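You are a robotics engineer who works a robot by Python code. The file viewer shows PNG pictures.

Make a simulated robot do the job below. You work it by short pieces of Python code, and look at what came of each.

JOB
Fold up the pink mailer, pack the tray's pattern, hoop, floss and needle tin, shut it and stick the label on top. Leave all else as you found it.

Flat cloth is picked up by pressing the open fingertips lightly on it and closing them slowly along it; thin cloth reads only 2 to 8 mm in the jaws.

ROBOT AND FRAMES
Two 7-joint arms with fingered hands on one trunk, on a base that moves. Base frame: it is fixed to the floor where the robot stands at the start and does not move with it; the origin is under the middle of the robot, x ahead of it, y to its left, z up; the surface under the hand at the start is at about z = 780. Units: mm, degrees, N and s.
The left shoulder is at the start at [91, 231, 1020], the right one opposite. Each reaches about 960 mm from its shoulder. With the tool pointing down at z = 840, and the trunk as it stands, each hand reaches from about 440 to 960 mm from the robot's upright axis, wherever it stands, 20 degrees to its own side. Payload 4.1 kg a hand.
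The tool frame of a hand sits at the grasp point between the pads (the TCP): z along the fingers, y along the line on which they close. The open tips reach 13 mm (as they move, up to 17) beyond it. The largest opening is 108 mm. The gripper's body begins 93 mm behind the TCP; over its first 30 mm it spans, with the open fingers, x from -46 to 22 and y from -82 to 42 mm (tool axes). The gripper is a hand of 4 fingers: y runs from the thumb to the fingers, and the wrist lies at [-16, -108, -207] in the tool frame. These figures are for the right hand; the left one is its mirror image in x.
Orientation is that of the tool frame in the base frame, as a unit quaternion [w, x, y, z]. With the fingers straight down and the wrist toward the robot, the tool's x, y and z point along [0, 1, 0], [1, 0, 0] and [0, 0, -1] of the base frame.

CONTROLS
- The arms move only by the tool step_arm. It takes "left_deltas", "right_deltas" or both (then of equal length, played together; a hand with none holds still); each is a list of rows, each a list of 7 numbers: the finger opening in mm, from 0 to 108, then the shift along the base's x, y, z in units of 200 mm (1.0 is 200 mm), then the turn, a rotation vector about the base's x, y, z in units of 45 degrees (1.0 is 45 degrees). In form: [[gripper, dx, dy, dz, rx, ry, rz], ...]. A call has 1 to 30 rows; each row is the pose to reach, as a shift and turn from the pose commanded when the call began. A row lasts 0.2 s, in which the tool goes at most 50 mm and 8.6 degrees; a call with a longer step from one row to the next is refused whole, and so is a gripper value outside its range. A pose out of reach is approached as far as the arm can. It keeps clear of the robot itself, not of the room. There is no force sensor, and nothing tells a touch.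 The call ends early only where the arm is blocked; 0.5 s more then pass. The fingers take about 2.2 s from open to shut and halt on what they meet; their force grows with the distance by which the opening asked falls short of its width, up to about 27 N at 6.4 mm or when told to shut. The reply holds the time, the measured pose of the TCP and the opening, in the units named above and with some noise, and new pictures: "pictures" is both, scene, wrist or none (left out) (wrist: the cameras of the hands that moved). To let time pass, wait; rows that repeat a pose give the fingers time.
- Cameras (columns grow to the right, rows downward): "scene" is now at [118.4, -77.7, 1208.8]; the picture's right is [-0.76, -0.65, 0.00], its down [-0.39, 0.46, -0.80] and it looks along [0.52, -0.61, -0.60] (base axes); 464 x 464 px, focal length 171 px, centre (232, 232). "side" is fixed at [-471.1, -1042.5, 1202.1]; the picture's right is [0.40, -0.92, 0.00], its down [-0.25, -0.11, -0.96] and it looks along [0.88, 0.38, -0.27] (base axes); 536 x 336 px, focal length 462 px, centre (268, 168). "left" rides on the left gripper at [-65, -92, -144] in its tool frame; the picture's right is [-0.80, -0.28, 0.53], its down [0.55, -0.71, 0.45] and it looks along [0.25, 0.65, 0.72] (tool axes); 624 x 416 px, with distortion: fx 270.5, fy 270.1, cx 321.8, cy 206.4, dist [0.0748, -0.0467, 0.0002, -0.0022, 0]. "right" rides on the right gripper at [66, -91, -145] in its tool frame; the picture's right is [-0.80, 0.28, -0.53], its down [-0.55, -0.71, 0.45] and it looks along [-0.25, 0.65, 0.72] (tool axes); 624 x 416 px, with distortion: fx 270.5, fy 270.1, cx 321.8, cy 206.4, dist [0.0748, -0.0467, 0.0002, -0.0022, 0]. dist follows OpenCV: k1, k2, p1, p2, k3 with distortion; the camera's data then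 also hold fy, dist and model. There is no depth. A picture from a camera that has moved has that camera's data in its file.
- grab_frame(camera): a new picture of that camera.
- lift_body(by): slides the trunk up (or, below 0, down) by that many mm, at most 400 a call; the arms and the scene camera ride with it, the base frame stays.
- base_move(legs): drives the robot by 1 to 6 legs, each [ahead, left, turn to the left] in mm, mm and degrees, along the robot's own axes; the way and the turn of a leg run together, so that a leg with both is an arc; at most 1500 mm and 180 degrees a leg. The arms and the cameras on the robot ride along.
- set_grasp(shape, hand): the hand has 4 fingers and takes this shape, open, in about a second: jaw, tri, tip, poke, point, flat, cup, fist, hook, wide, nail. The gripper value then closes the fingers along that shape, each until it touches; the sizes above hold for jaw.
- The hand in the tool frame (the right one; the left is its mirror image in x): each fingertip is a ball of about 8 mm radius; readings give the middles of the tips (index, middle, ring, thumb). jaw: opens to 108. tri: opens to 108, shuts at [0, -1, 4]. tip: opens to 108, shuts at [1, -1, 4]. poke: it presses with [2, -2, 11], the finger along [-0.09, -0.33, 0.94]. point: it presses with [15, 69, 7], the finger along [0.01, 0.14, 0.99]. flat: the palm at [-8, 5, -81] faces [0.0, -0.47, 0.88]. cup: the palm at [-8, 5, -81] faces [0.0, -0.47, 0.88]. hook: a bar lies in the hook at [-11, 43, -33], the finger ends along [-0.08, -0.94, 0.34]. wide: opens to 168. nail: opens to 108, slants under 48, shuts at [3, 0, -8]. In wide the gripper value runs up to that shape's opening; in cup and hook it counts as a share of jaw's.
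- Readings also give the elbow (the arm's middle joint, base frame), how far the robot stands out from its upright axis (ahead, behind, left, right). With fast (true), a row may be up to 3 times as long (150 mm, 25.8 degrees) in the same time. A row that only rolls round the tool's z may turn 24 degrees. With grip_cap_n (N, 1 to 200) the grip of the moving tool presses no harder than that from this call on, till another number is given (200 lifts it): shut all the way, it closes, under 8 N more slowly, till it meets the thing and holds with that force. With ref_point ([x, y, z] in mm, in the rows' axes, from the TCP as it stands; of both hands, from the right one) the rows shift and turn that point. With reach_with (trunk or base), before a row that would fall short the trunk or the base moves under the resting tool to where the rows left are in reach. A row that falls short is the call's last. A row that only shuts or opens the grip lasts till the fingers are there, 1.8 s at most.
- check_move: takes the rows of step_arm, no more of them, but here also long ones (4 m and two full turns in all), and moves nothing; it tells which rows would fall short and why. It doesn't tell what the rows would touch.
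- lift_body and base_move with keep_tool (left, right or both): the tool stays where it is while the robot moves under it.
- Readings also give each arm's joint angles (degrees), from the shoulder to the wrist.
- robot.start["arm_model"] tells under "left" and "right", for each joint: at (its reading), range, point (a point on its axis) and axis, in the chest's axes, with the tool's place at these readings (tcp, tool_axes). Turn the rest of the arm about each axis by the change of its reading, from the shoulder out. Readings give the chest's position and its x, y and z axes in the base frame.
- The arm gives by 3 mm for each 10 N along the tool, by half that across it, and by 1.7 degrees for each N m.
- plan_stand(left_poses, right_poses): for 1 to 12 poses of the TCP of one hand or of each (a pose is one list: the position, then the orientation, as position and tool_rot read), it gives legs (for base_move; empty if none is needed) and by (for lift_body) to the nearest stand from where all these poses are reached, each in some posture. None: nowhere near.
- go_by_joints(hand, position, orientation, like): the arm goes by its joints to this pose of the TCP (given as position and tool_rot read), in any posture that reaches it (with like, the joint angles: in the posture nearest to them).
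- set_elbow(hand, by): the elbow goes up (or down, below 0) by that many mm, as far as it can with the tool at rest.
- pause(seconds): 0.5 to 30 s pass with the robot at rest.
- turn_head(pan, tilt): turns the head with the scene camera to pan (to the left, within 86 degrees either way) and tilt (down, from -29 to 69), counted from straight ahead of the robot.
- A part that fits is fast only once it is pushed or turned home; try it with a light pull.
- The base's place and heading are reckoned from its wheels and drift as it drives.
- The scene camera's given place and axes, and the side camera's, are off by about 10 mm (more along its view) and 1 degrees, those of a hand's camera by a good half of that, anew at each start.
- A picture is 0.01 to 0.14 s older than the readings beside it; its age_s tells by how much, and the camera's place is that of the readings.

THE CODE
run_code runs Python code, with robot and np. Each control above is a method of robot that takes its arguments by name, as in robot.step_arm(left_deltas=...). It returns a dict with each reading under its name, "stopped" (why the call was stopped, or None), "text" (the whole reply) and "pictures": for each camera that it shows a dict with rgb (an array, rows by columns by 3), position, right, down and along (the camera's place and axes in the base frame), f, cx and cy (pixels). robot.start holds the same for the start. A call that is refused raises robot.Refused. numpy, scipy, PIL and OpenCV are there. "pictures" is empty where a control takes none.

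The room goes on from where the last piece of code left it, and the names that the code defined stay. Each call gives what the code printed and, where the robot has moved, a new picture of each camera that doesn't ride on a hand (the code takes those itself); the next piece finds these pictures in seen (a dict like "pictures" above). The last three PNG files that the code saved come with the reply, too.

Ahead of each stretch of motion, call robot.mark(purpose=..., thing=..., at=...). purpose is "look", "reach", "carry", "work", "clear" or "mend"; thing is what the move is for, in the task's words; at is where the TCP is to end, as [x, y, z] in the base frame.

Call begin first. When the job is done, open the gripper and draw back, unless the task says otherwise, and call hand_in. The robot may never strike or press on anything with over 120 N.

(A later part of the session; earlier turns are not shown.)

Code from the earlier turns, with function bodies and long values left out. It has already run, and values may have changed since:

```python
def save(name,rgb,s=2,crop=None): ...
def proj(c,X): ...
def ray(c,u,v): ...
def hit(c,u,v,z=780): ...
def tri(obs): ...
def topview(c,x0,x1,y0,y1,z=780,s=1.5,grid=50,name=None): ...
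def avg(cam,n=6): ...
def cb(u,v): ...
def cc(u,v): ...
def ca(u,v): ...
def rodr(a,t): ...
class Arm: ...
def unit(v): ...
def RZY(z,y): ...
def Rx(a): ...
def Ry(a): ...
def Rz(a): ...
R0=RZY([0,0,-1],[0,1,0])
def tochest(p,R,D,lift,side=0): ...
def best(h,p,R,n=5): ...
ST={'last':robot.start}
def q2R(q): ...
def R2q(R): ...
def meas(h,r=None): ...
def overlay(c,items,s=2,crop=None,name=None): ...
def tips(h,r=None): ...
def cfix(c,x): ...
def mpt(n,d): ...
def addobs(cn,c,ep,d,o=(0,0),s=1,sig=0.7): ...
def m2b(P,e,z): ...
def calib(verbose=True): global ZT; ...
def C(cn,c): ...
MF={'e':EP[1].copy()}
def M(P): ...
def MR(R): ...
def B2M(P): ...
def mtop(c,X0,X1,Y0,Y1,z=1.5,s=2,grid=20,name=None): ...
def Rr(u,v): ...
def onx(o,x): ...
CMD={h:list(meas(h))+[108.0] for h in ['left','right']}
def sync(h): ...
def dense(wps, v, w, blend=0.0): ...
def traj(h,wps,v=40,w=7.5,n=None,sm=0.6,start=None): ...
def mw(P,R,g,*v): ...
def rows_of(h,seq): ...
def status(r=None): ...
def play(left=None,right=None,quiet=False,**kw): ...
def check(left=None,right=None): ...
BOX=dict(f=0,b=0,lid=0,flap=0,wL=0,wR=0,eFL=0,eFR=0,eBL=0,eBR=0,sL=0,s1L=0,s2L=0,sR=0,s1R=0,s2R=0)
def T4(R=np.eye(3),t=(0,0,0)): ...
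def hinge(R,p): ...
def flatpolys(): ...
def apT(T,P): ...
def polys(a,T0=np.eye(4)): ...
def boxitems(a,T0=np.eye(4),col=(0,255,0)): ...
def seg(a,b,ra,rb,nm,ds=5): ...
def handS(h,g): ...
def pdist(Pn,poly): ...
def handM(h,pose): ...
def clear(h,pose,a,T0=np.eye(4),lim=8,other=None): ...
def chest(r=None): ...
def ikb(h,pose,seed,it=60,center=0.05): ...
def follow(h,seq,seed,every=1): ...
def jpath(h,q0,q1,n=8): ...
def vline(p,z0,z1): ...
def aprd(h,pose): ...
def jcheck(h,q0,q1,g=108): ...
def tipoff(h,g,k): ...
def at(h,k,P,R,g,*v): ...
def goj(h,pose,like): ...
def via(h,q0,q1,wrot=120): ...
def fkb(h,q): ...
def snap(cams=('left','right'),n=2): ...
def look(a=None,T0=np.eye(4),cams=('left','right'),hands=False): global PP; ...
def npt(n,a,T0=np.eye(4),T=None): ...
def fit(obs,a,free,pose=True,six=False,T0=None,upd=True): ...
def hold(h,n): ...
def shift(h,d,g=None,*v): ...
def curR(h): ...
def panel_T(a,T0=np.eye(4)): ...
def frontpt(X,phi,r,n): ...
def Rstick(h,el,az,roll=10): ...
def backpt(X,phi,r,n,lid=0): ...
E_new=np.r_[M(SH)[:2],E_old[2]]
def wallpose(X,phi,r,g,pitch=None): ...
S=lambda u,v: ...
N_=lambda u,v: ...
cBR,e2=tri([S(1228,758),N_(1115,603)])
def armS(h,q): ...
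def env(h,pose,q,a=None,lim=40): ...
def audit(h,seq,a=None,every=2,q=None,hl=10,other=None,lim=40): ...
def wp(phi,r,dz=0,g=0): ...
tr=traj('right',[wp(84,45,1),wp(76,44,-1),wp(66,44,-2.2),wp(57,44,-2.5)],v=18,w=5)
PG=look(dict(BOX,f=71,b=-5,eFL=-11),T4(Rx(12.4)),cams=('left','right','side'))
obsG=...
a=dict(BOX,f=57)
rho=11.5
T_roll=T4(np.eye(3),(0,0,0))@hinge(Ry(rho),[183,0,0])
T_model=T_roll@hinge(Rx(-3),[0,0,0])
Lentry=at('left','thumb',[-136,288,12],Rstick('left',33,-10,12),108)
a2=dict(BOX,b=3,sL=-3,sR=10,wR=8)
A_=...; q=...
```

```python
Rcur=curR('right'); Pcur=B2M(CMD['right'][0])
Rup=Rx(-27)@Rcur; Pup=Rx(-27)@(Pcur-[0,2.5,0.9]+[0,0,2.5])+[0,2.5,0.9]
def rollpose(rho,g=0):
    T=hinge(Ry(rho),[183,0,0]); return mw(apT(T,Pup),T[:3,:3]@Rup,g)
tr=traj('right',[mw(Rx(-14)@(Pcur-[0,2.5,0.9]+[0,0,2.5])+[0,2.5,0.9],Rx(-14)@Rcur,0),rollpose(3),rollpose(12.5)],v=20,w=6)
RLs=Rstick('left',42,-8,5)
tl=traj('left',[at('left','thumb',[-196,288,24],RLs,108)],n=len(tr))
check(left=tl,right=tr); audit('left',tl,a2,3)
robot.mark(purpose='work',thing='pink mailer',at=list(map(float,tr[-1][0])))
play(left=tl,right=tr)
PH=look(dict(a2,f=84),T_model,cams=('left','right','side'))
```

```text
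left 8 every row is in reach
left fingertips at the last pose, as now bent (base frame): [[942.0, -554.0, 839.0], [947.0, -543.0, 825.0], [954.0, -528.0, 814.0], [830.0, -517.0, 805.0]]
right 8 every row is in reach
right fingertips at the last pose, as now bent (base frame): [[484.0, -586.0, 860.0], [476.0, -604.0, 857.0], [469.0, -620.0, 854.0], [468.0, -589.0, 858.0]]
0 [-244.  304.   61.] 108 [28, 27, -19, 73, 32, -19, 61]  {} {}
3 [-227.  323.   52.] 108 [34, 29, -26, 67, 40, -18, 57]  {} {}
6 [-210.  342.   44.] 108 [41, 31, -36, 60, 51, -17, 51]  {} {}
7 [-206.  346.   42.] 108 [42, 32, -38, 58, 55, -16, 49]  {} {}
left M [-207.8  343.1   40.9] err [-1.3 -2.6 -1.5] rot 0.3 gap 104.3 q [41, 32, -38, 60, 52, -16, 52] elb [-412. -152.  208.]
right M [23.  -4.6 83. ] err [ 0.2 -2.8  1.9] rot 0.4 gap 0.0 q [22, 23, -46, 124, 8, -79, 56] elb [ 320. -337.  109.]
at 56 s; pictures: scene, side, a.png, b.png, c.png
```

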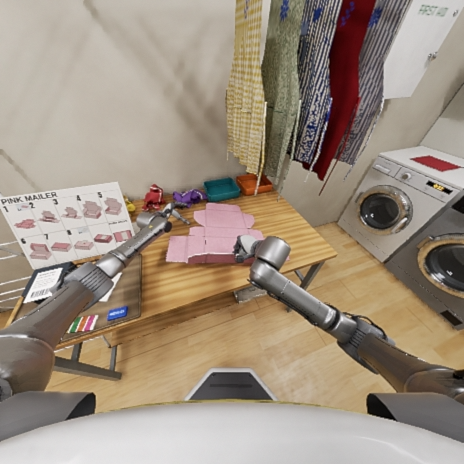

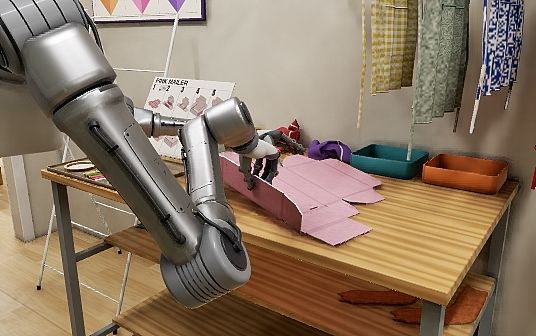

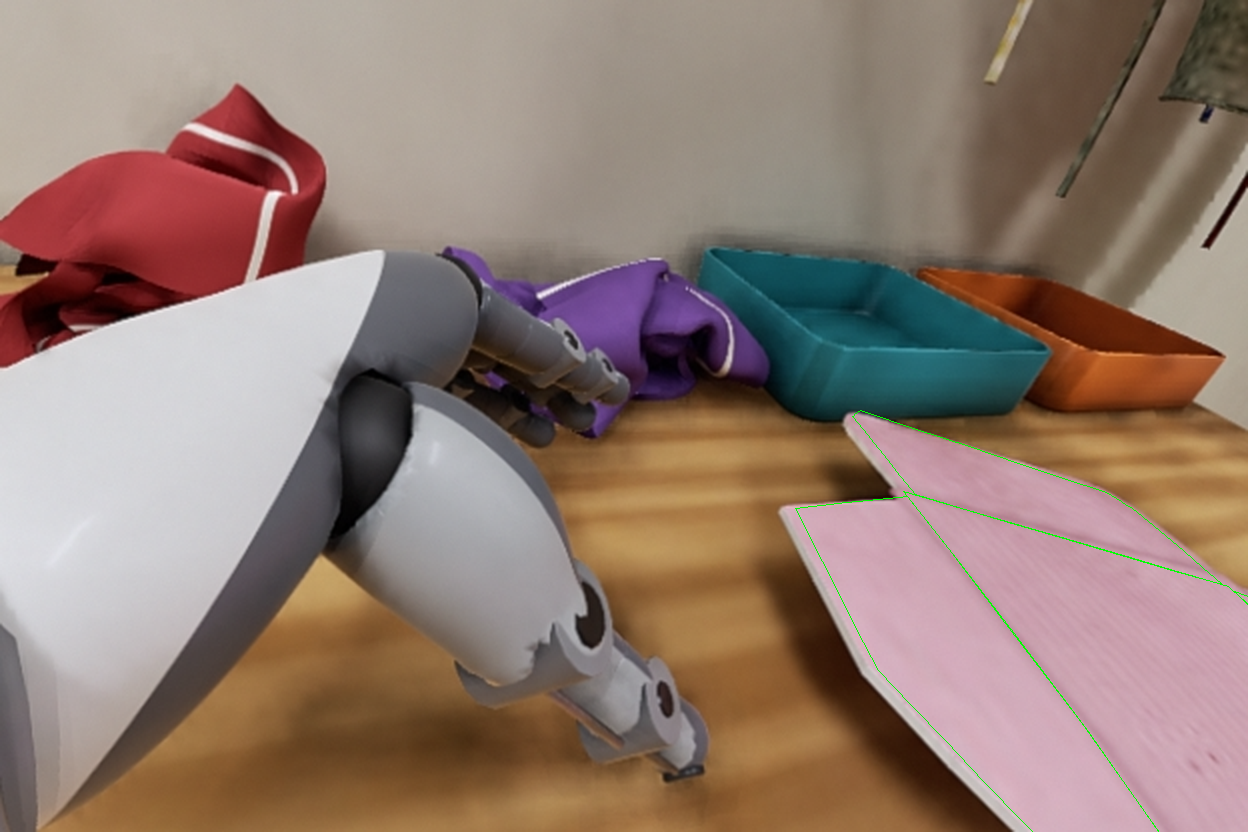

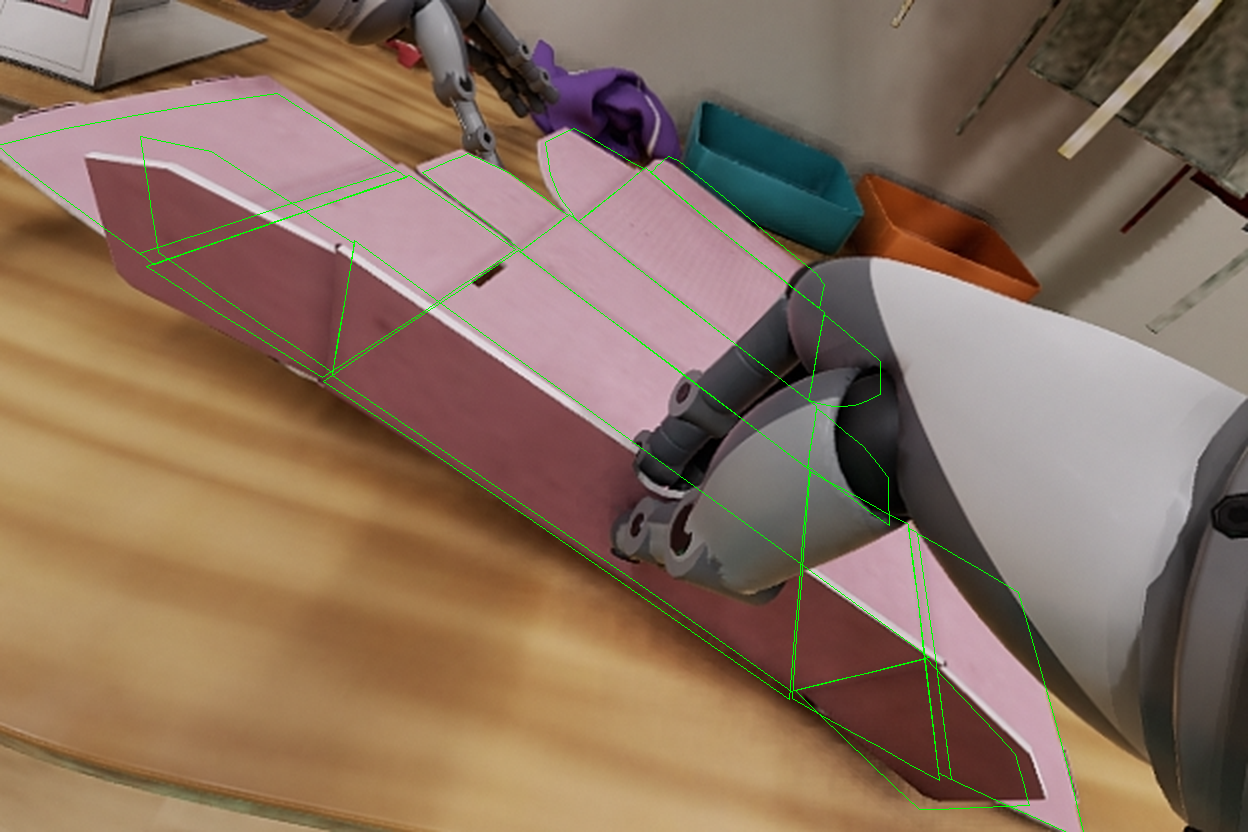

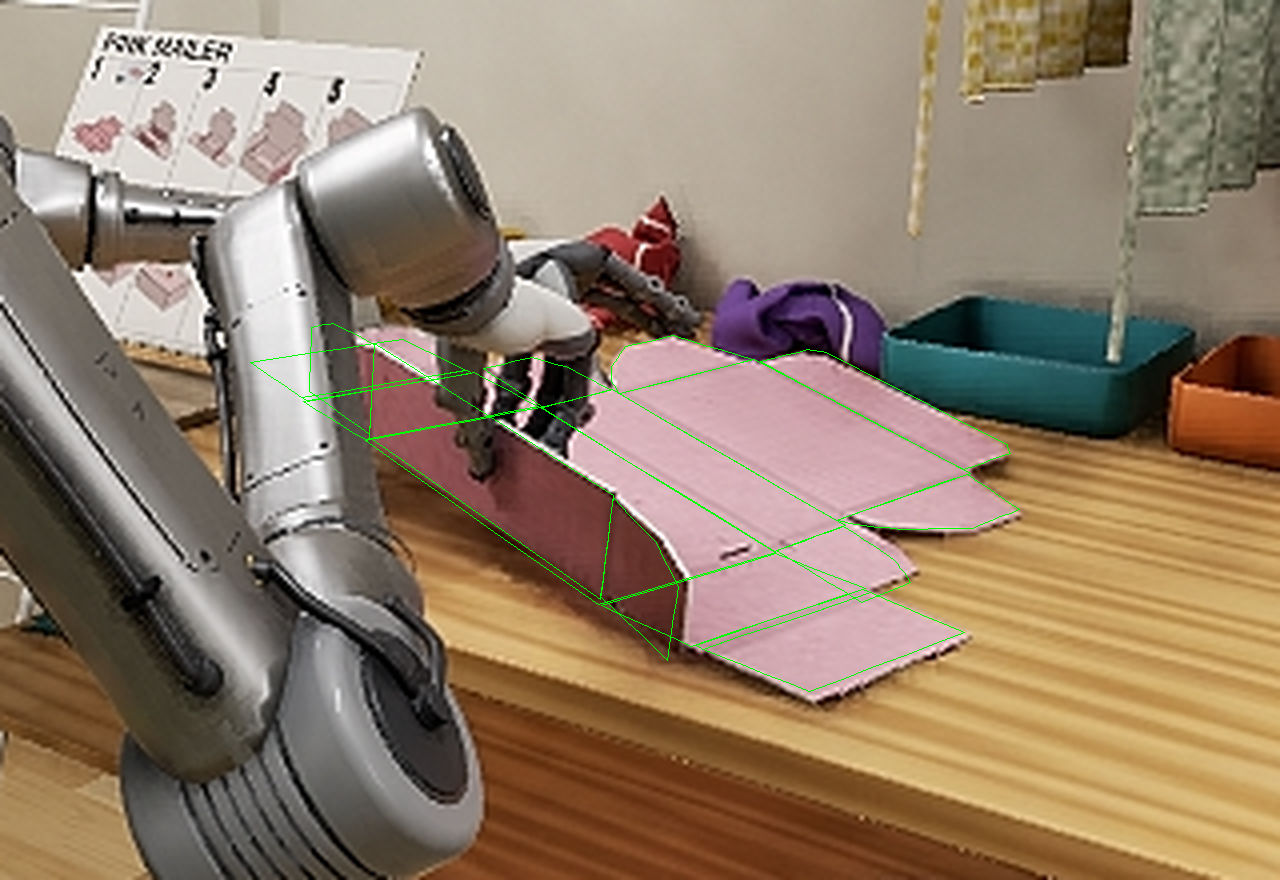

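```python
tl=traj('left',[at('left','thumb',[-175,291,15],RLs,108),at('left','thumb',[-139,293,14.5],RLs,108)],v=18)
tr=hold('right',len(tl))+traj('right',[rollpose(0.3)],v=12,w=4)
check(left=tl,right=tr)
robot.mark(purpose='reach',thing='lid wing of the pink mailer',at=list(map(float,tl[-1][0])))
play(left=tl,right=tr); print(B2M(tips('left')))
PI=look(dict(BOX,f=84,b=18),cams=('left','right','side'))
```

```text
left 5 every row is in reach
left fingertips at the last pose, as now bent (base frame): [[923.0, -608.0, 829.0], [928.0, -597.0, 816.0], [934.0, -582.0, 804.0], [810.0, -571.0, 795.0]]
right 10 every row is in reach
right fingertips at the last pose, as now bent (base frame): [[488.0, -575.0, 822.0], [482.0, -592.0, 823.0], [474.0, -609.0, 824.0], [473.0, -578.0, 822.0]]
left M [-150.2  350.6   34.3] err [-0.8 -0.1  1.4] rot 0.3 gap 104.3 q [43, 24, -35, 55, 43, -17, 54] elb [-359. -144.  198.]
right M [ 9.2 -1.3 45.7] err [-0.   0.5  0.3] rot 0.3 gap 0.0 q [25, 19, -54, 117, -1, -84, 55] elb [ 292. -326.  106.]
[[-155.1  409.8   50.3]
 [-166.   410.    36.2]
 [-183.   409.2   25.2]
 [-139.4  292.9   16. ]]
at 58 s; pictures: scene, side, a.png, b.png, c.png
```

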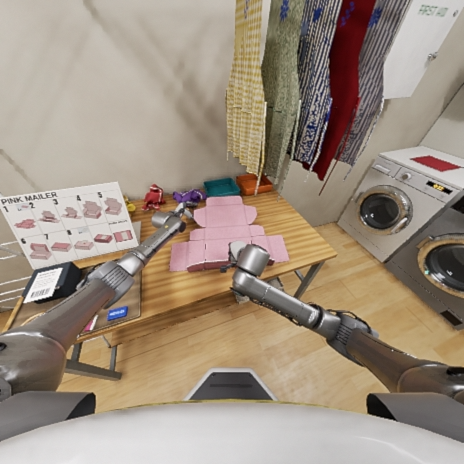

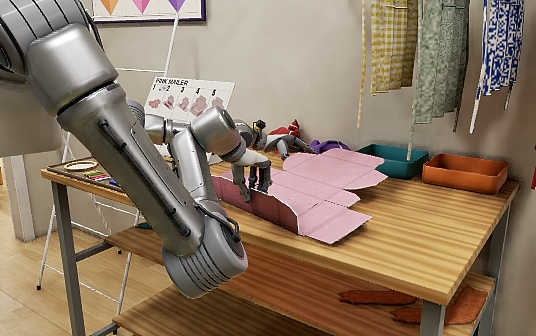

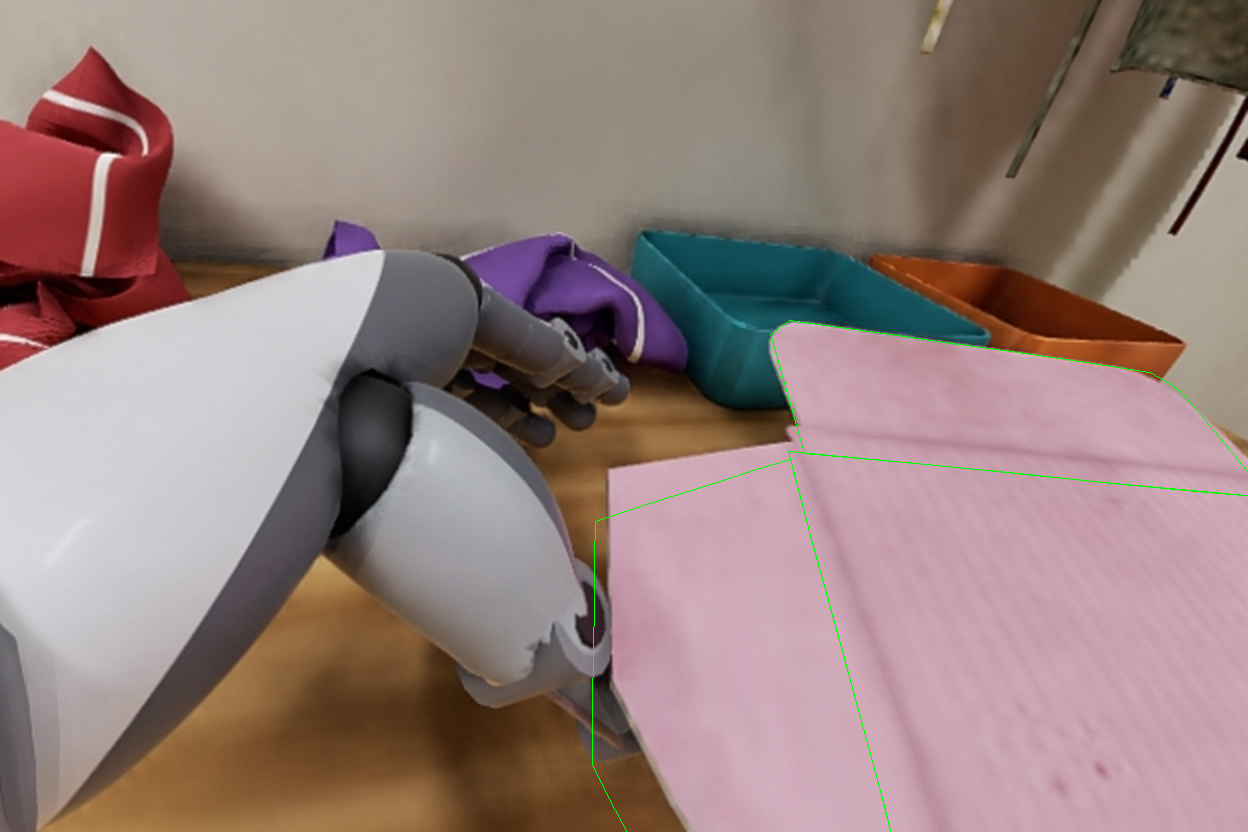

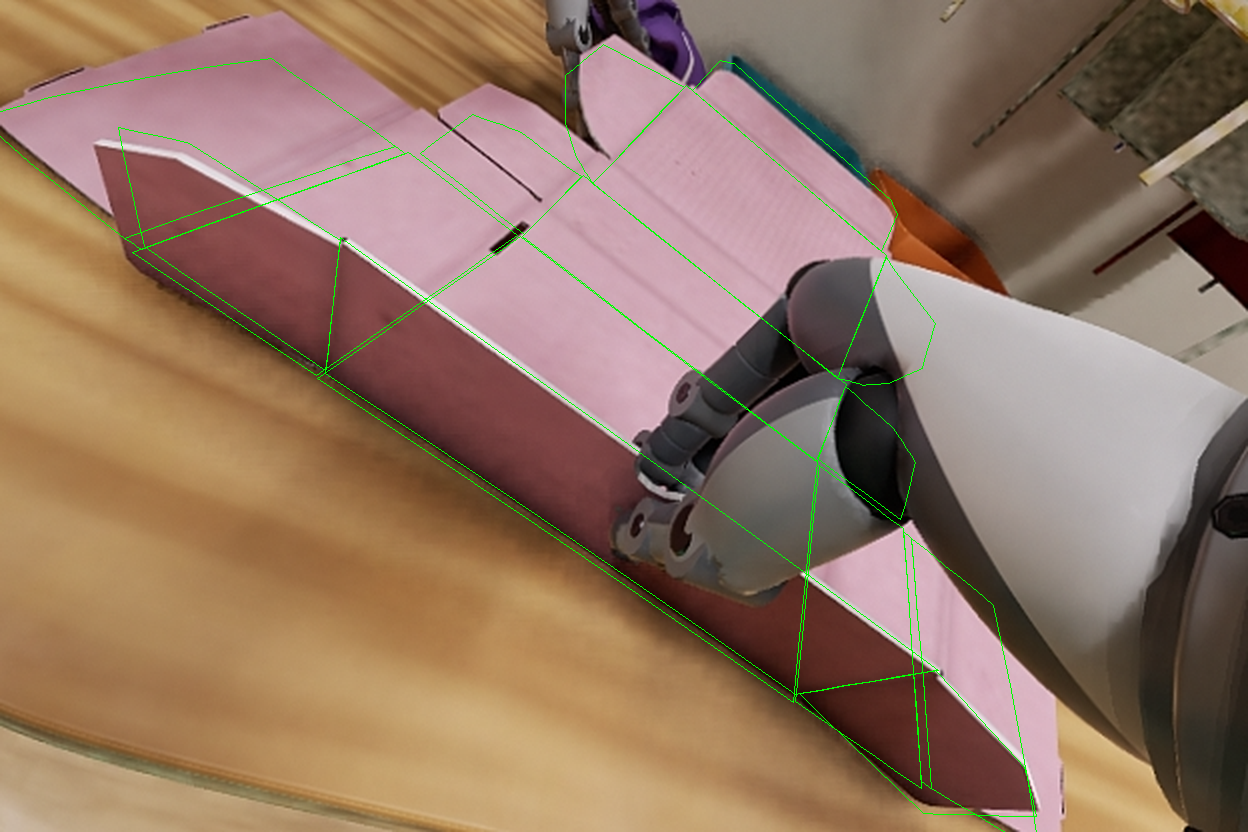

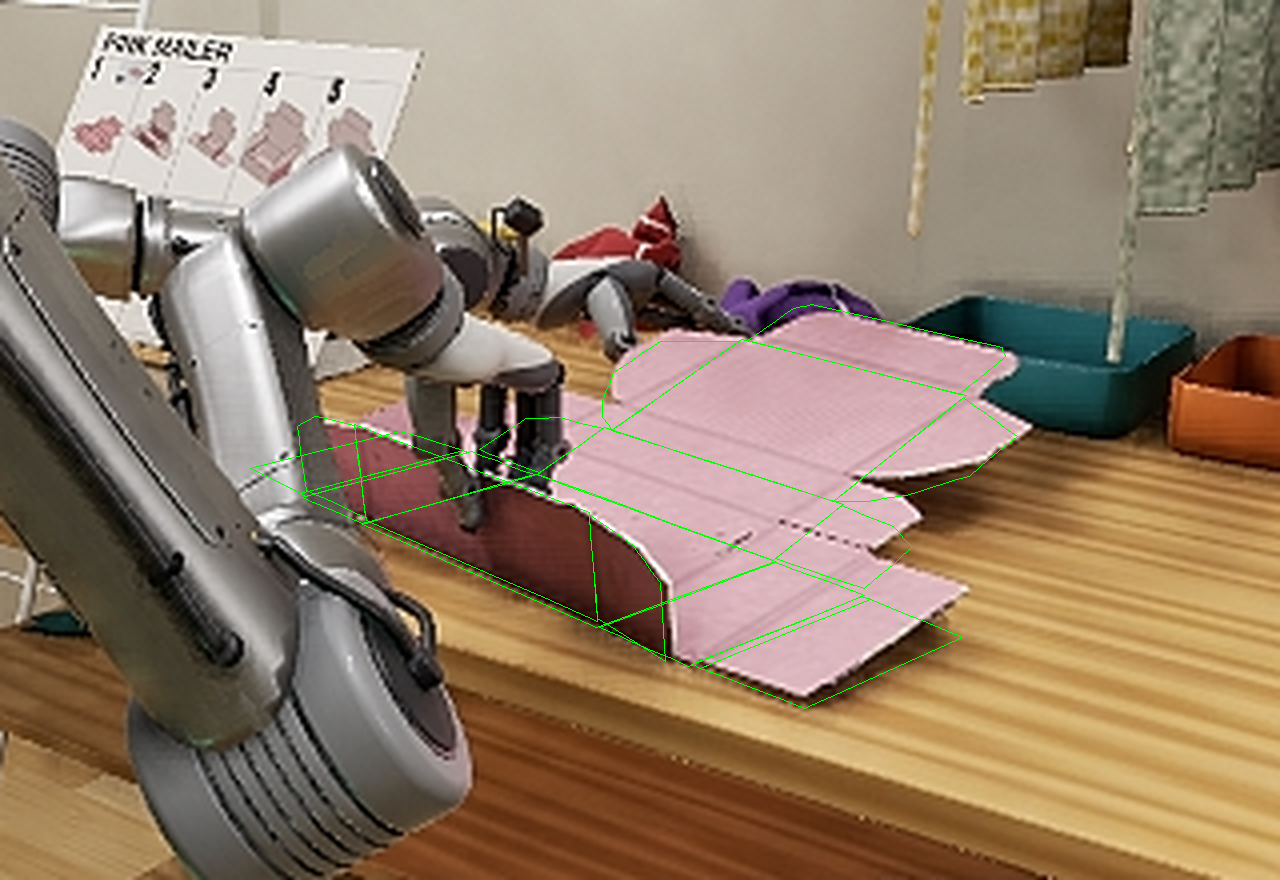

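```python
tl=traj('left',[at('left','thumb',[-112,280,24],Rstick('left',30,-14,8),108)],v=10,w=4)
Rp=Rx(-3)@R0
def idx(P,R,g,*v): return at('right','middle',P,R,g,*v)
tr=hold('right',len(tl))+traj('right',[mw([6,4,47],Rx(3)@R0,30),mw([0,18,45],R0,75),idx([2,86,30],Rp,108),idx([2,86,4],Rp,108,9)],v=20)
for s in tr[len(tl):]: print(B2M(s[0]).round(),round(s[2]),{str(k):v for k,v in clear('right',s,dict(BOX,f=84),lim=4).items()})
check(left=tl,right=tr); audit('left',tl,dict(BOX,b=14),2)
```

```text
[ 9. -1. 46.] 5 {'f/index': 2.1, 'f/middle': 3.8, 'f/thumb': 0.9}
[ 8.  1. 46.] 15 {}
[ 6.  3. 47.] 26 {}
[ 5.  6. 47.] 37 {}
[ 4. 10. 46.] 48 {}
[ 2. 13. 46.] 59 {}
[ 1. 16. 45.] 70 {}
[-1. 19. 44.] 81 {}
[-4. 21. 41.] 92 {}
[-6. 23. 38.] 103 {}
[-8. 24. 32.] 108 {}
[-8. 24. 24.] 108 {'f/thumb': 3.5}
[-8. 24. 16.] 108 {'floor/index': -1.4, 'floor/middle': -1.1, 'floor/ring': 2.9, 'f/thumb': 0.7, 'table/index': 0.2, 'table/middle': 0.5}
[-8. 24. 11.] 108 {'floor/index': -5.8, 'floor/middle': -5.6, 'floor/ring': -1.6, 'f/thumb': -0.2, 'table/index': -4.2, 'table/middle': -4.0, 'table/ring': 0.0, 'table/thumb': 4.0}
left 5 every row is in reach
left fingertips at the last pose, as now bent (base frame): [[902.0, -610.0, 843.0], [906.0, -602.0, 828.0], [911.0, -590.0, 814.0], [787.0, -590.0, 805.0]]
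right 19 every row is in reach
right fingertips at the last pose, as now bent (base frame): [[518.0, -571.0, 786.0], [511.0, -587.0, 787.0], [502.0, -602.0, 791.0], [503.0, -572.0, 789.0]]
0 [-147.  349.   34.] 108 [43, 24, -34, 55, 42, -16, 55]  {} {'wL/thumb': -10.2, 'table/thumb': 7.6}
2 [-137.  341.   40.] 108 [39, 21, -28, 57, 37, -13, 58]  {} {'wL/thumb': -9.0}
4 [-130.  335.   44.] 108 [37, 18, -24, 58, 34, -11, 59]  {} {'lid/thumb': 3.4, 'wL/thumb': -8.6}
at 58 s; pictures: scene, side
```

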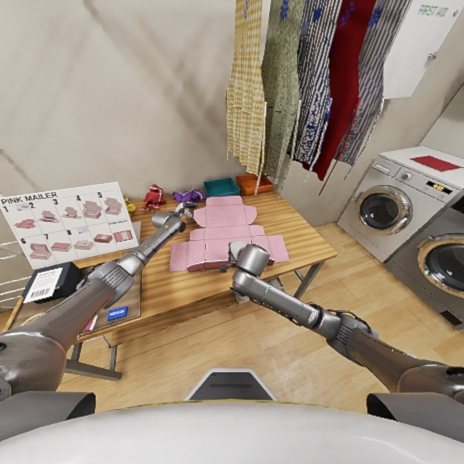

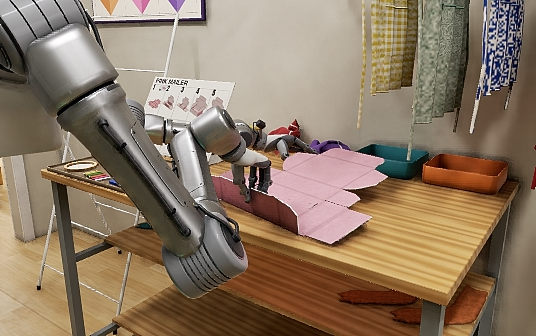

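```python
tr=hold('right',len(tl))+traj('right',[mw([6,3,47],Rx(3)@R0,30),mw([0,15,44],R0,75),idx([2,83,28],Rp,108),idx([2,83,4],Rp,108,9)],v=20)
robot.mark(purpose='reach',thing='floor of the pink mailer',at=list(map(float,tr[-1][0])))
play(left=tl,right=tr); print(B2M(tips('left')),B2M(tips('right')))
PJ=look(dict(BOX,f=84,b=18),cams=('left','right','side'))
```

```text
left M [-130.2  336.2   44.9] err [0.2 1.1 0.7] rot 0.2 gap 105.4 q [36, 18, -24, 59, 34, -11, 58] elb [-338. -177.  156.]
right M [-10.8  21.7  15. ] err [-2.8  0.9  3.7] rot 1.3 gap 105.7 q [30, 12, -54, 105, 2, -90, 58] elb [ 250. -289.  114.]
[[-142.5  393.4   64. ]
 [-150.6  394.1   48.2]
 [-165.   393.3   34.1]
 [-111.8  281.1   24.8]] [[-19.1  82.7   8.5]
 [ -0.5  96.7  10.9]
 [ 17.5  84.3  12.8]
 [ -3.3 -39.1  15. ]]
at 64 s; pictures: scene, side, a.png, b.png, c.png
```

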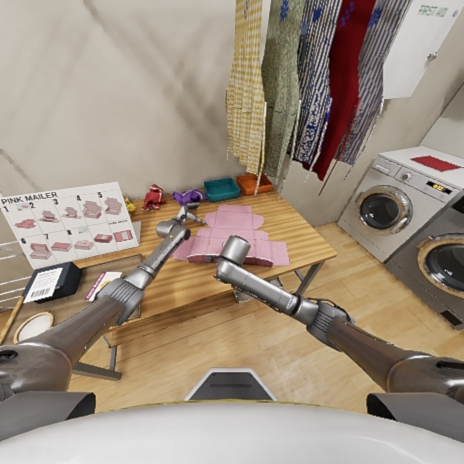

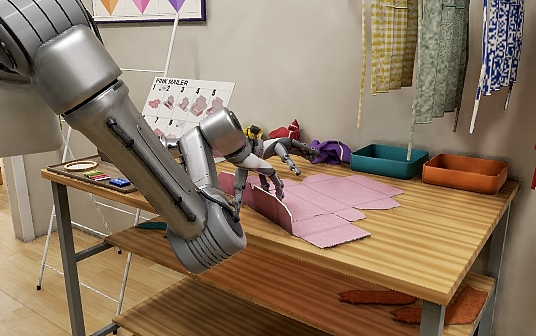

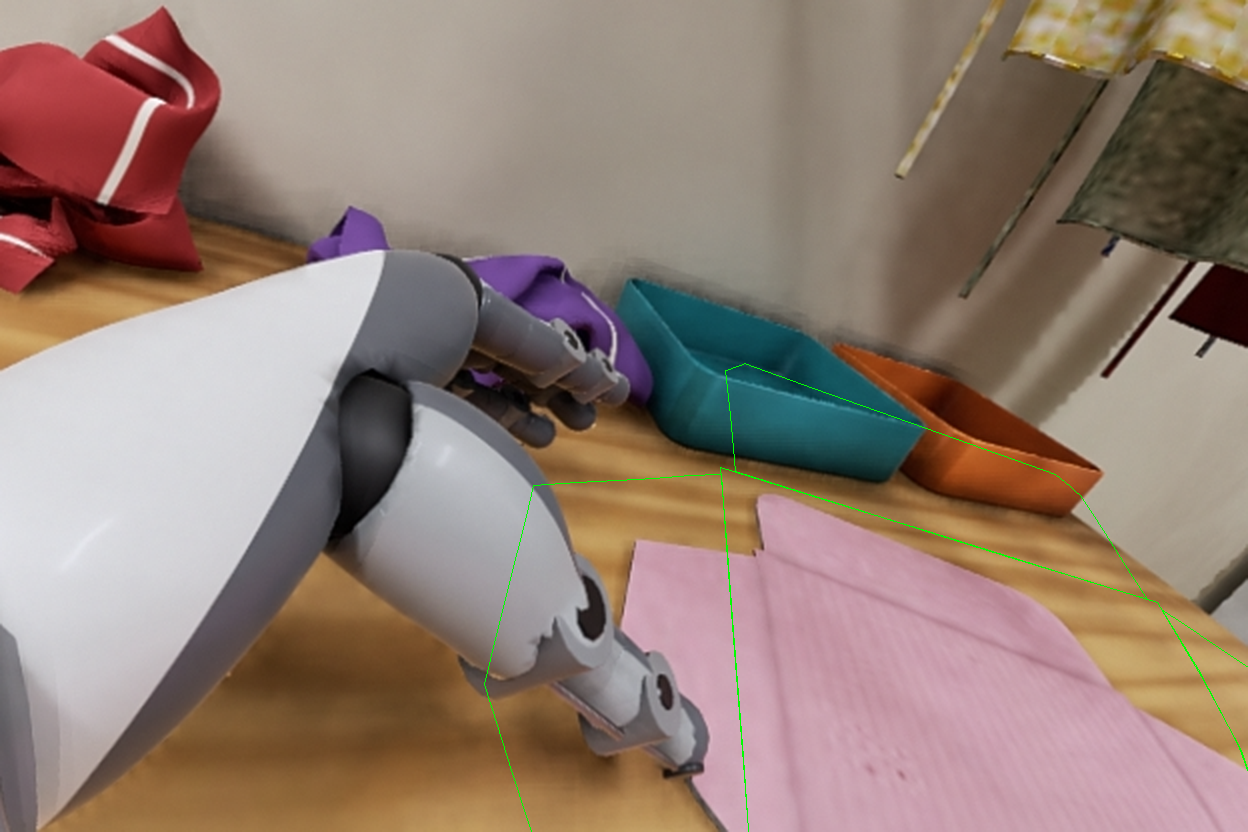

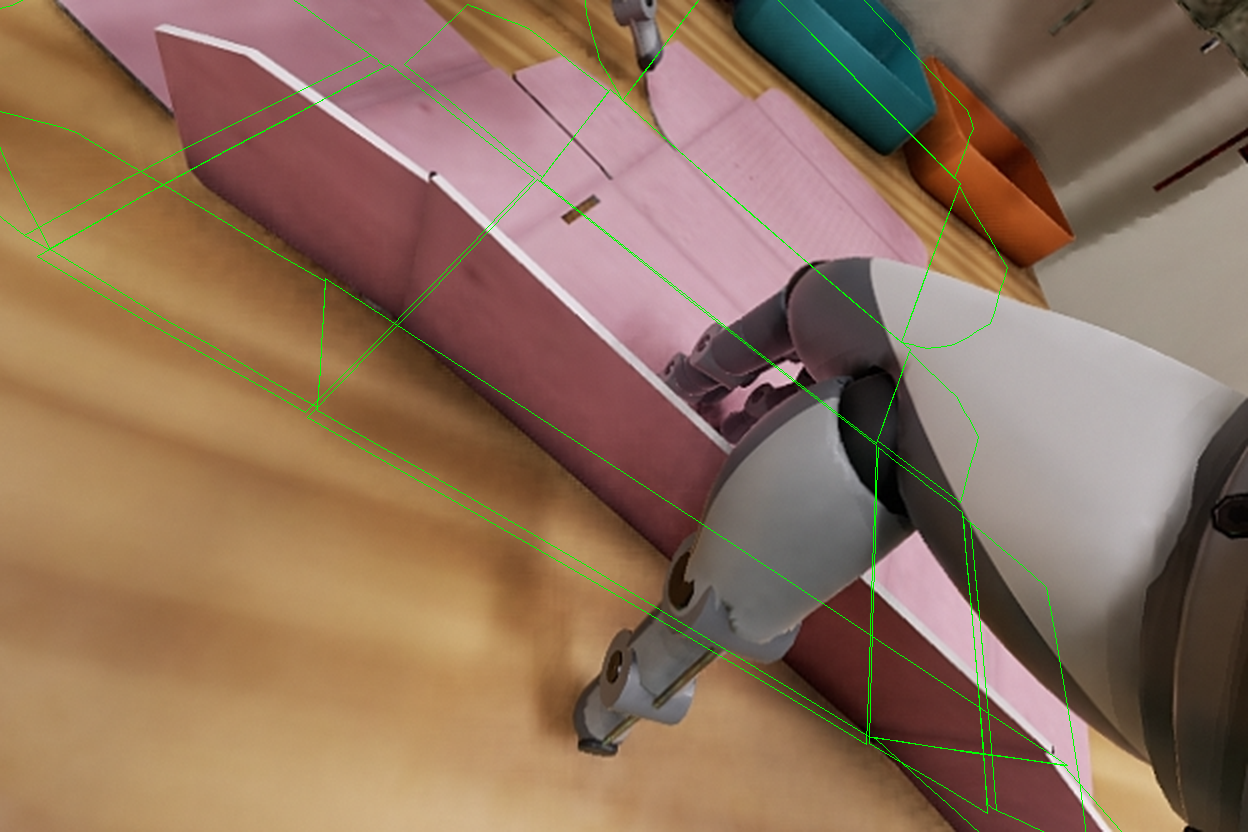

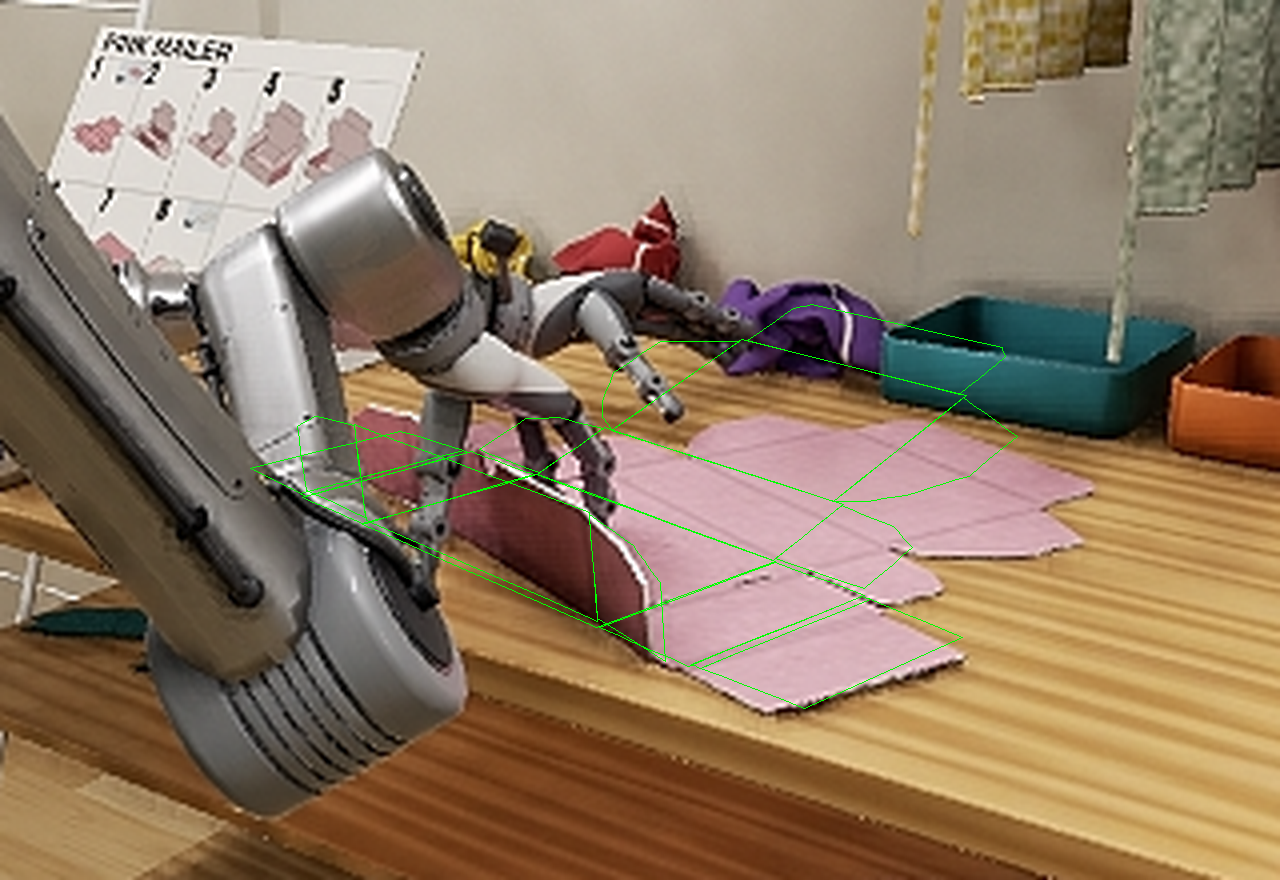

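```python
obsJ=[('left',PJ['left'],{'Lw2':(636,541),'Lf0':(757,552),'Rw3':(1140,711)},(0,0),2),
      ('right',PJ['right'],{'LeF4=':(434,177),'LeF2=':(160,29),'LeF3=':(253,53),'ReF4=':(1053,749),'Ls3':(565,220),'Ls4':(596,198),'LB':(610,178),'LeB1':(515,76),'Lw2':(678,41),'Lw0':(675,147)},(0,0),2),
      ('side',PJ['side'],{'RiF':(770,712),'RiB':(963,655),'Rw2':(1083,543),'ReB2':(942,592),'ReF1=':(650,655)},(130,70),4)]
fit(obsJ,BOX,['f','eFR','eFL']); status(); print(B2M(tips('right')),B2M(tips('left')))
overlay(C('right',PJ['right']),boxitems(BOX),2,None,'a.png')
print('straps',B2M([650,-799,985]),B2M([625,-927,920]),'robot',B2M([17,-289,0]),'card',B2M(cBR))
for el,az,ro,P_ in [(12,-10,5,[-92,280,78]),(12,-20,5,[-92,280,78]),(15,-15,10,[-95,265,70]),(10,-25,10,[-95,265,75])]:
    w=at('left','thumb',P_,Rstick('left',el,az,ro),108)
    q,e,Ps=ikb('left',w,ST['last']['left_joint angles'],40,0.01); print(el,az,q.round(),round(e,1),Ps[5].round(),Ps[3].round(),env('left',w,q,None,70))
```

```text
pose [ 507.4 -581.2  -34.8] shift in M [-2.2 22.9] dth -9.8 {'f': np.float64(82.5), 'eFR': np.float64(-8.6), 'eFL': np.float64(-7.2)} 
 rms 1.69 [(('left', 'Lw2'), [0.2, 3.6]), (('left', 'Lf0'), [5.1, 4.6]), (('left', 'Rw3'), [-4.6, -1.9])]
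left M [-179.4  287.    44.9] err [-0.   1.1  0.7] rot 0.2 gap 105.4 q [36, 18, -24, 59, 34, -11, 58] elb [-297. -254.  156.]
right M [-8.2 -2.6 15. ] err [-2.9  0.4  3.7] rot 1.3 gap 105.7 q [30, 12, -54, 105, 2, -90, 58] elb [ 301. -264.  114.]
[[-26.7  56.1   8.5]
 [-10.8  73.1  10.9]
 [  9.1  63.9  12.8]
 [  9.5 -61.2  15. ]] [[-201.2  341.3   64. ]
 [-209.3  340.7   48.2]
 [-223.4  337.4   34.1]
 [-151.9  235.9   24.8]]
straps [ 97.4 241.5 204.6] [216.7 294.1 139.6] robot [  40.2 -569.4 -780.4] card [-444.3   78.4    0.2]
12 -10 [  62.    8. -123.    4.   83.   41.  120.] 30.7 [-255.  149.  119.] [-197. -170.  234.] {'table/fore': 34}
12 -20 [ 53.  21. -57.  42.  68.  14.  70.] 0.0 [-247.  133.  103.] [-287. -182.  232.] {'table/wrist': 55}
15 -15 [ 58.  24. -80.  39.  72.  27.  79.] 0.0 [-263.  134.   98.] [-295. -170.  256.] {'table/fore': 48}
10 -25 [ 43.  16. -33.  50.  50.  10.  62.] 0.0 [-239.  106.   86.] [-274. -222.  179.] {'table/wrist': 38}
at 64 s; pictures: a.png
```

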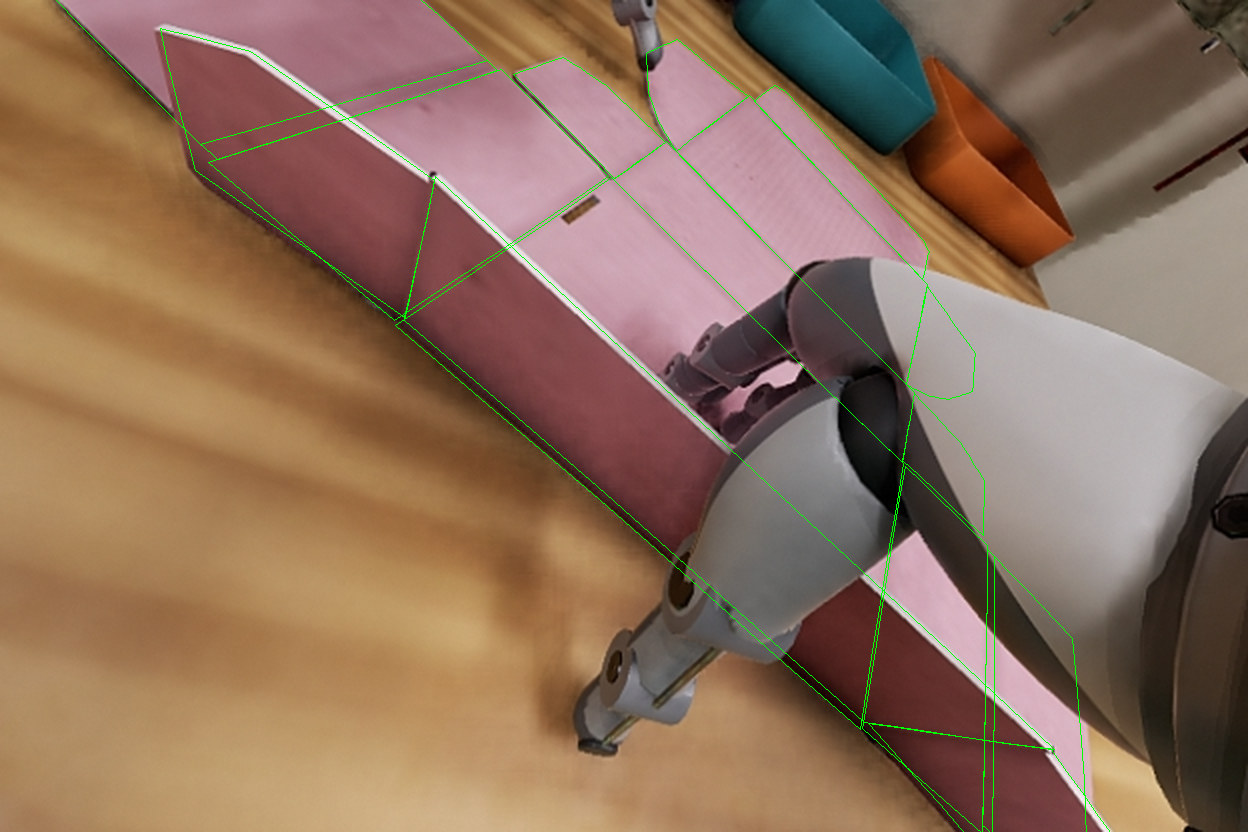

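```python
def wallpose(X,phi,r,g,pitch=None,yaw=0):
    return mw(frontpt(X,phi,r,0),Rz(yaw)@Rx(90-phi if pitch is None else pitch)@R0,g)
XG=-45
tr=traj('right',[shift('right',[0,0,22],108,15),wallpose(XG,83,45,55,yaw=2.5),wallpose(XG,83,45,25,yaw=2.5)],v=25)+[wallpose(XG,83,45,g,yaw=2.5) for g in (12,0,0)]
E_cur=MF['e'].copy(); E_new=np.array([481.,-572.,-22.5])
MF['e']=E_new.copy(); RLs=Rstick('left',40,-10,5); Lpre3=at('left','thumb',[-198,284,26],RLs,108)
Rup=Rz(2.5)@Rx(7)@R0; Pup=np.array(frontpt(XG,83,45,0))
r0=rollpose(1); r1=rollpose(12.5); print(B2M([650,-799,985]),B2M(cBR))
MF['e']=E_cur
tl=traj('left',[Lpre3],n=9)
tr2=traj('right',[r0,r1],v=18,w=4,start=tr[-1])
check(left=tl,right=tr+tr2); audit('left',tl,BOX,4); audit('right',tr+tr2,None,4)
robot.mark(purpose='mend',thing='pink mailer',at=list(map(float,tr2[-1][0])))
play(left=tl,right=tr+tr2)
MF['e']=E_new.copy()
PH=look(dict(a2,f=84),T_model,cams=('left','right','side'))
```

```text
[145.  243.  204.6] [-419.   199.2    0.2]
left 9 every row is in reach
left fingertips at the last pose, as now bent (base frame): [[935.0, -524.0, 841.0], [939.0, -513.0, 827.0], [944.0, -498.0, 815.0], [819.0, -497.0, 807.0]]
right 22 every row is in reach
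right fingertips at the last pose, as now bent (base frame): [[549.0, -557.0, 880.0], [556.0, -580.0, 880.0], [537.0, -592.0, 876.0], [431.0, -527.0, 863.0]]
0 [-186.  284.   44.] 108 [36, 18, -24, 59, 34, -11, 58]  {} {}
4 [-232.  272.   44.] 108 [35, 24, -26, 63, 36, -17, 59]  {} {}
8 [-271.  261.   44.] 108 [35, 29, -27, 66, 38, -20, 59]  {} {}
0 [-5. -3. 18.] 108 [31, 13, -53, 105, 4, -91, 58]  {} 
4 [-27.  -3.  40.] 80 [33, 12, -57, 106, -1, -94, 65]  {} 
8 [-45.  -3.  46.] 39 [33, 9, -59, 104, -8, -94, 69]  {} 
12 [-45.  -3.  46.] 0 [33, 9, -59, 103, -9, -94, 68]  {} 
16 [-38. -27.  48.] 0 [30, 13, -60, 111, -6, -91, 63]  {} 
20 [-23. -37.  87.] 0 [28, 18, -55, 121, 2, -87, 63]  {} 
21 [-21. -36.  94.] 0 [28, 19, -54, 122, 3, -86, 63]  {} 
left M [-270.9  264.    44.6] err [0.6 2.6 0.3] rot 0.2 gap 105.4 q [35, 30, -27, 66, 38, -20, 58] elb [-364. -270.  178.]
right M [-21.7 -35.4  93.3] err [-0.9  0.7 -0.5] rot 0.3 gap 4.3 q [29, 18, -54, 122, 3, -87, 64] elb [ 341. -269.  117.]
at 71 s; pictures: scene, side, a.png, b.png, c.png
```

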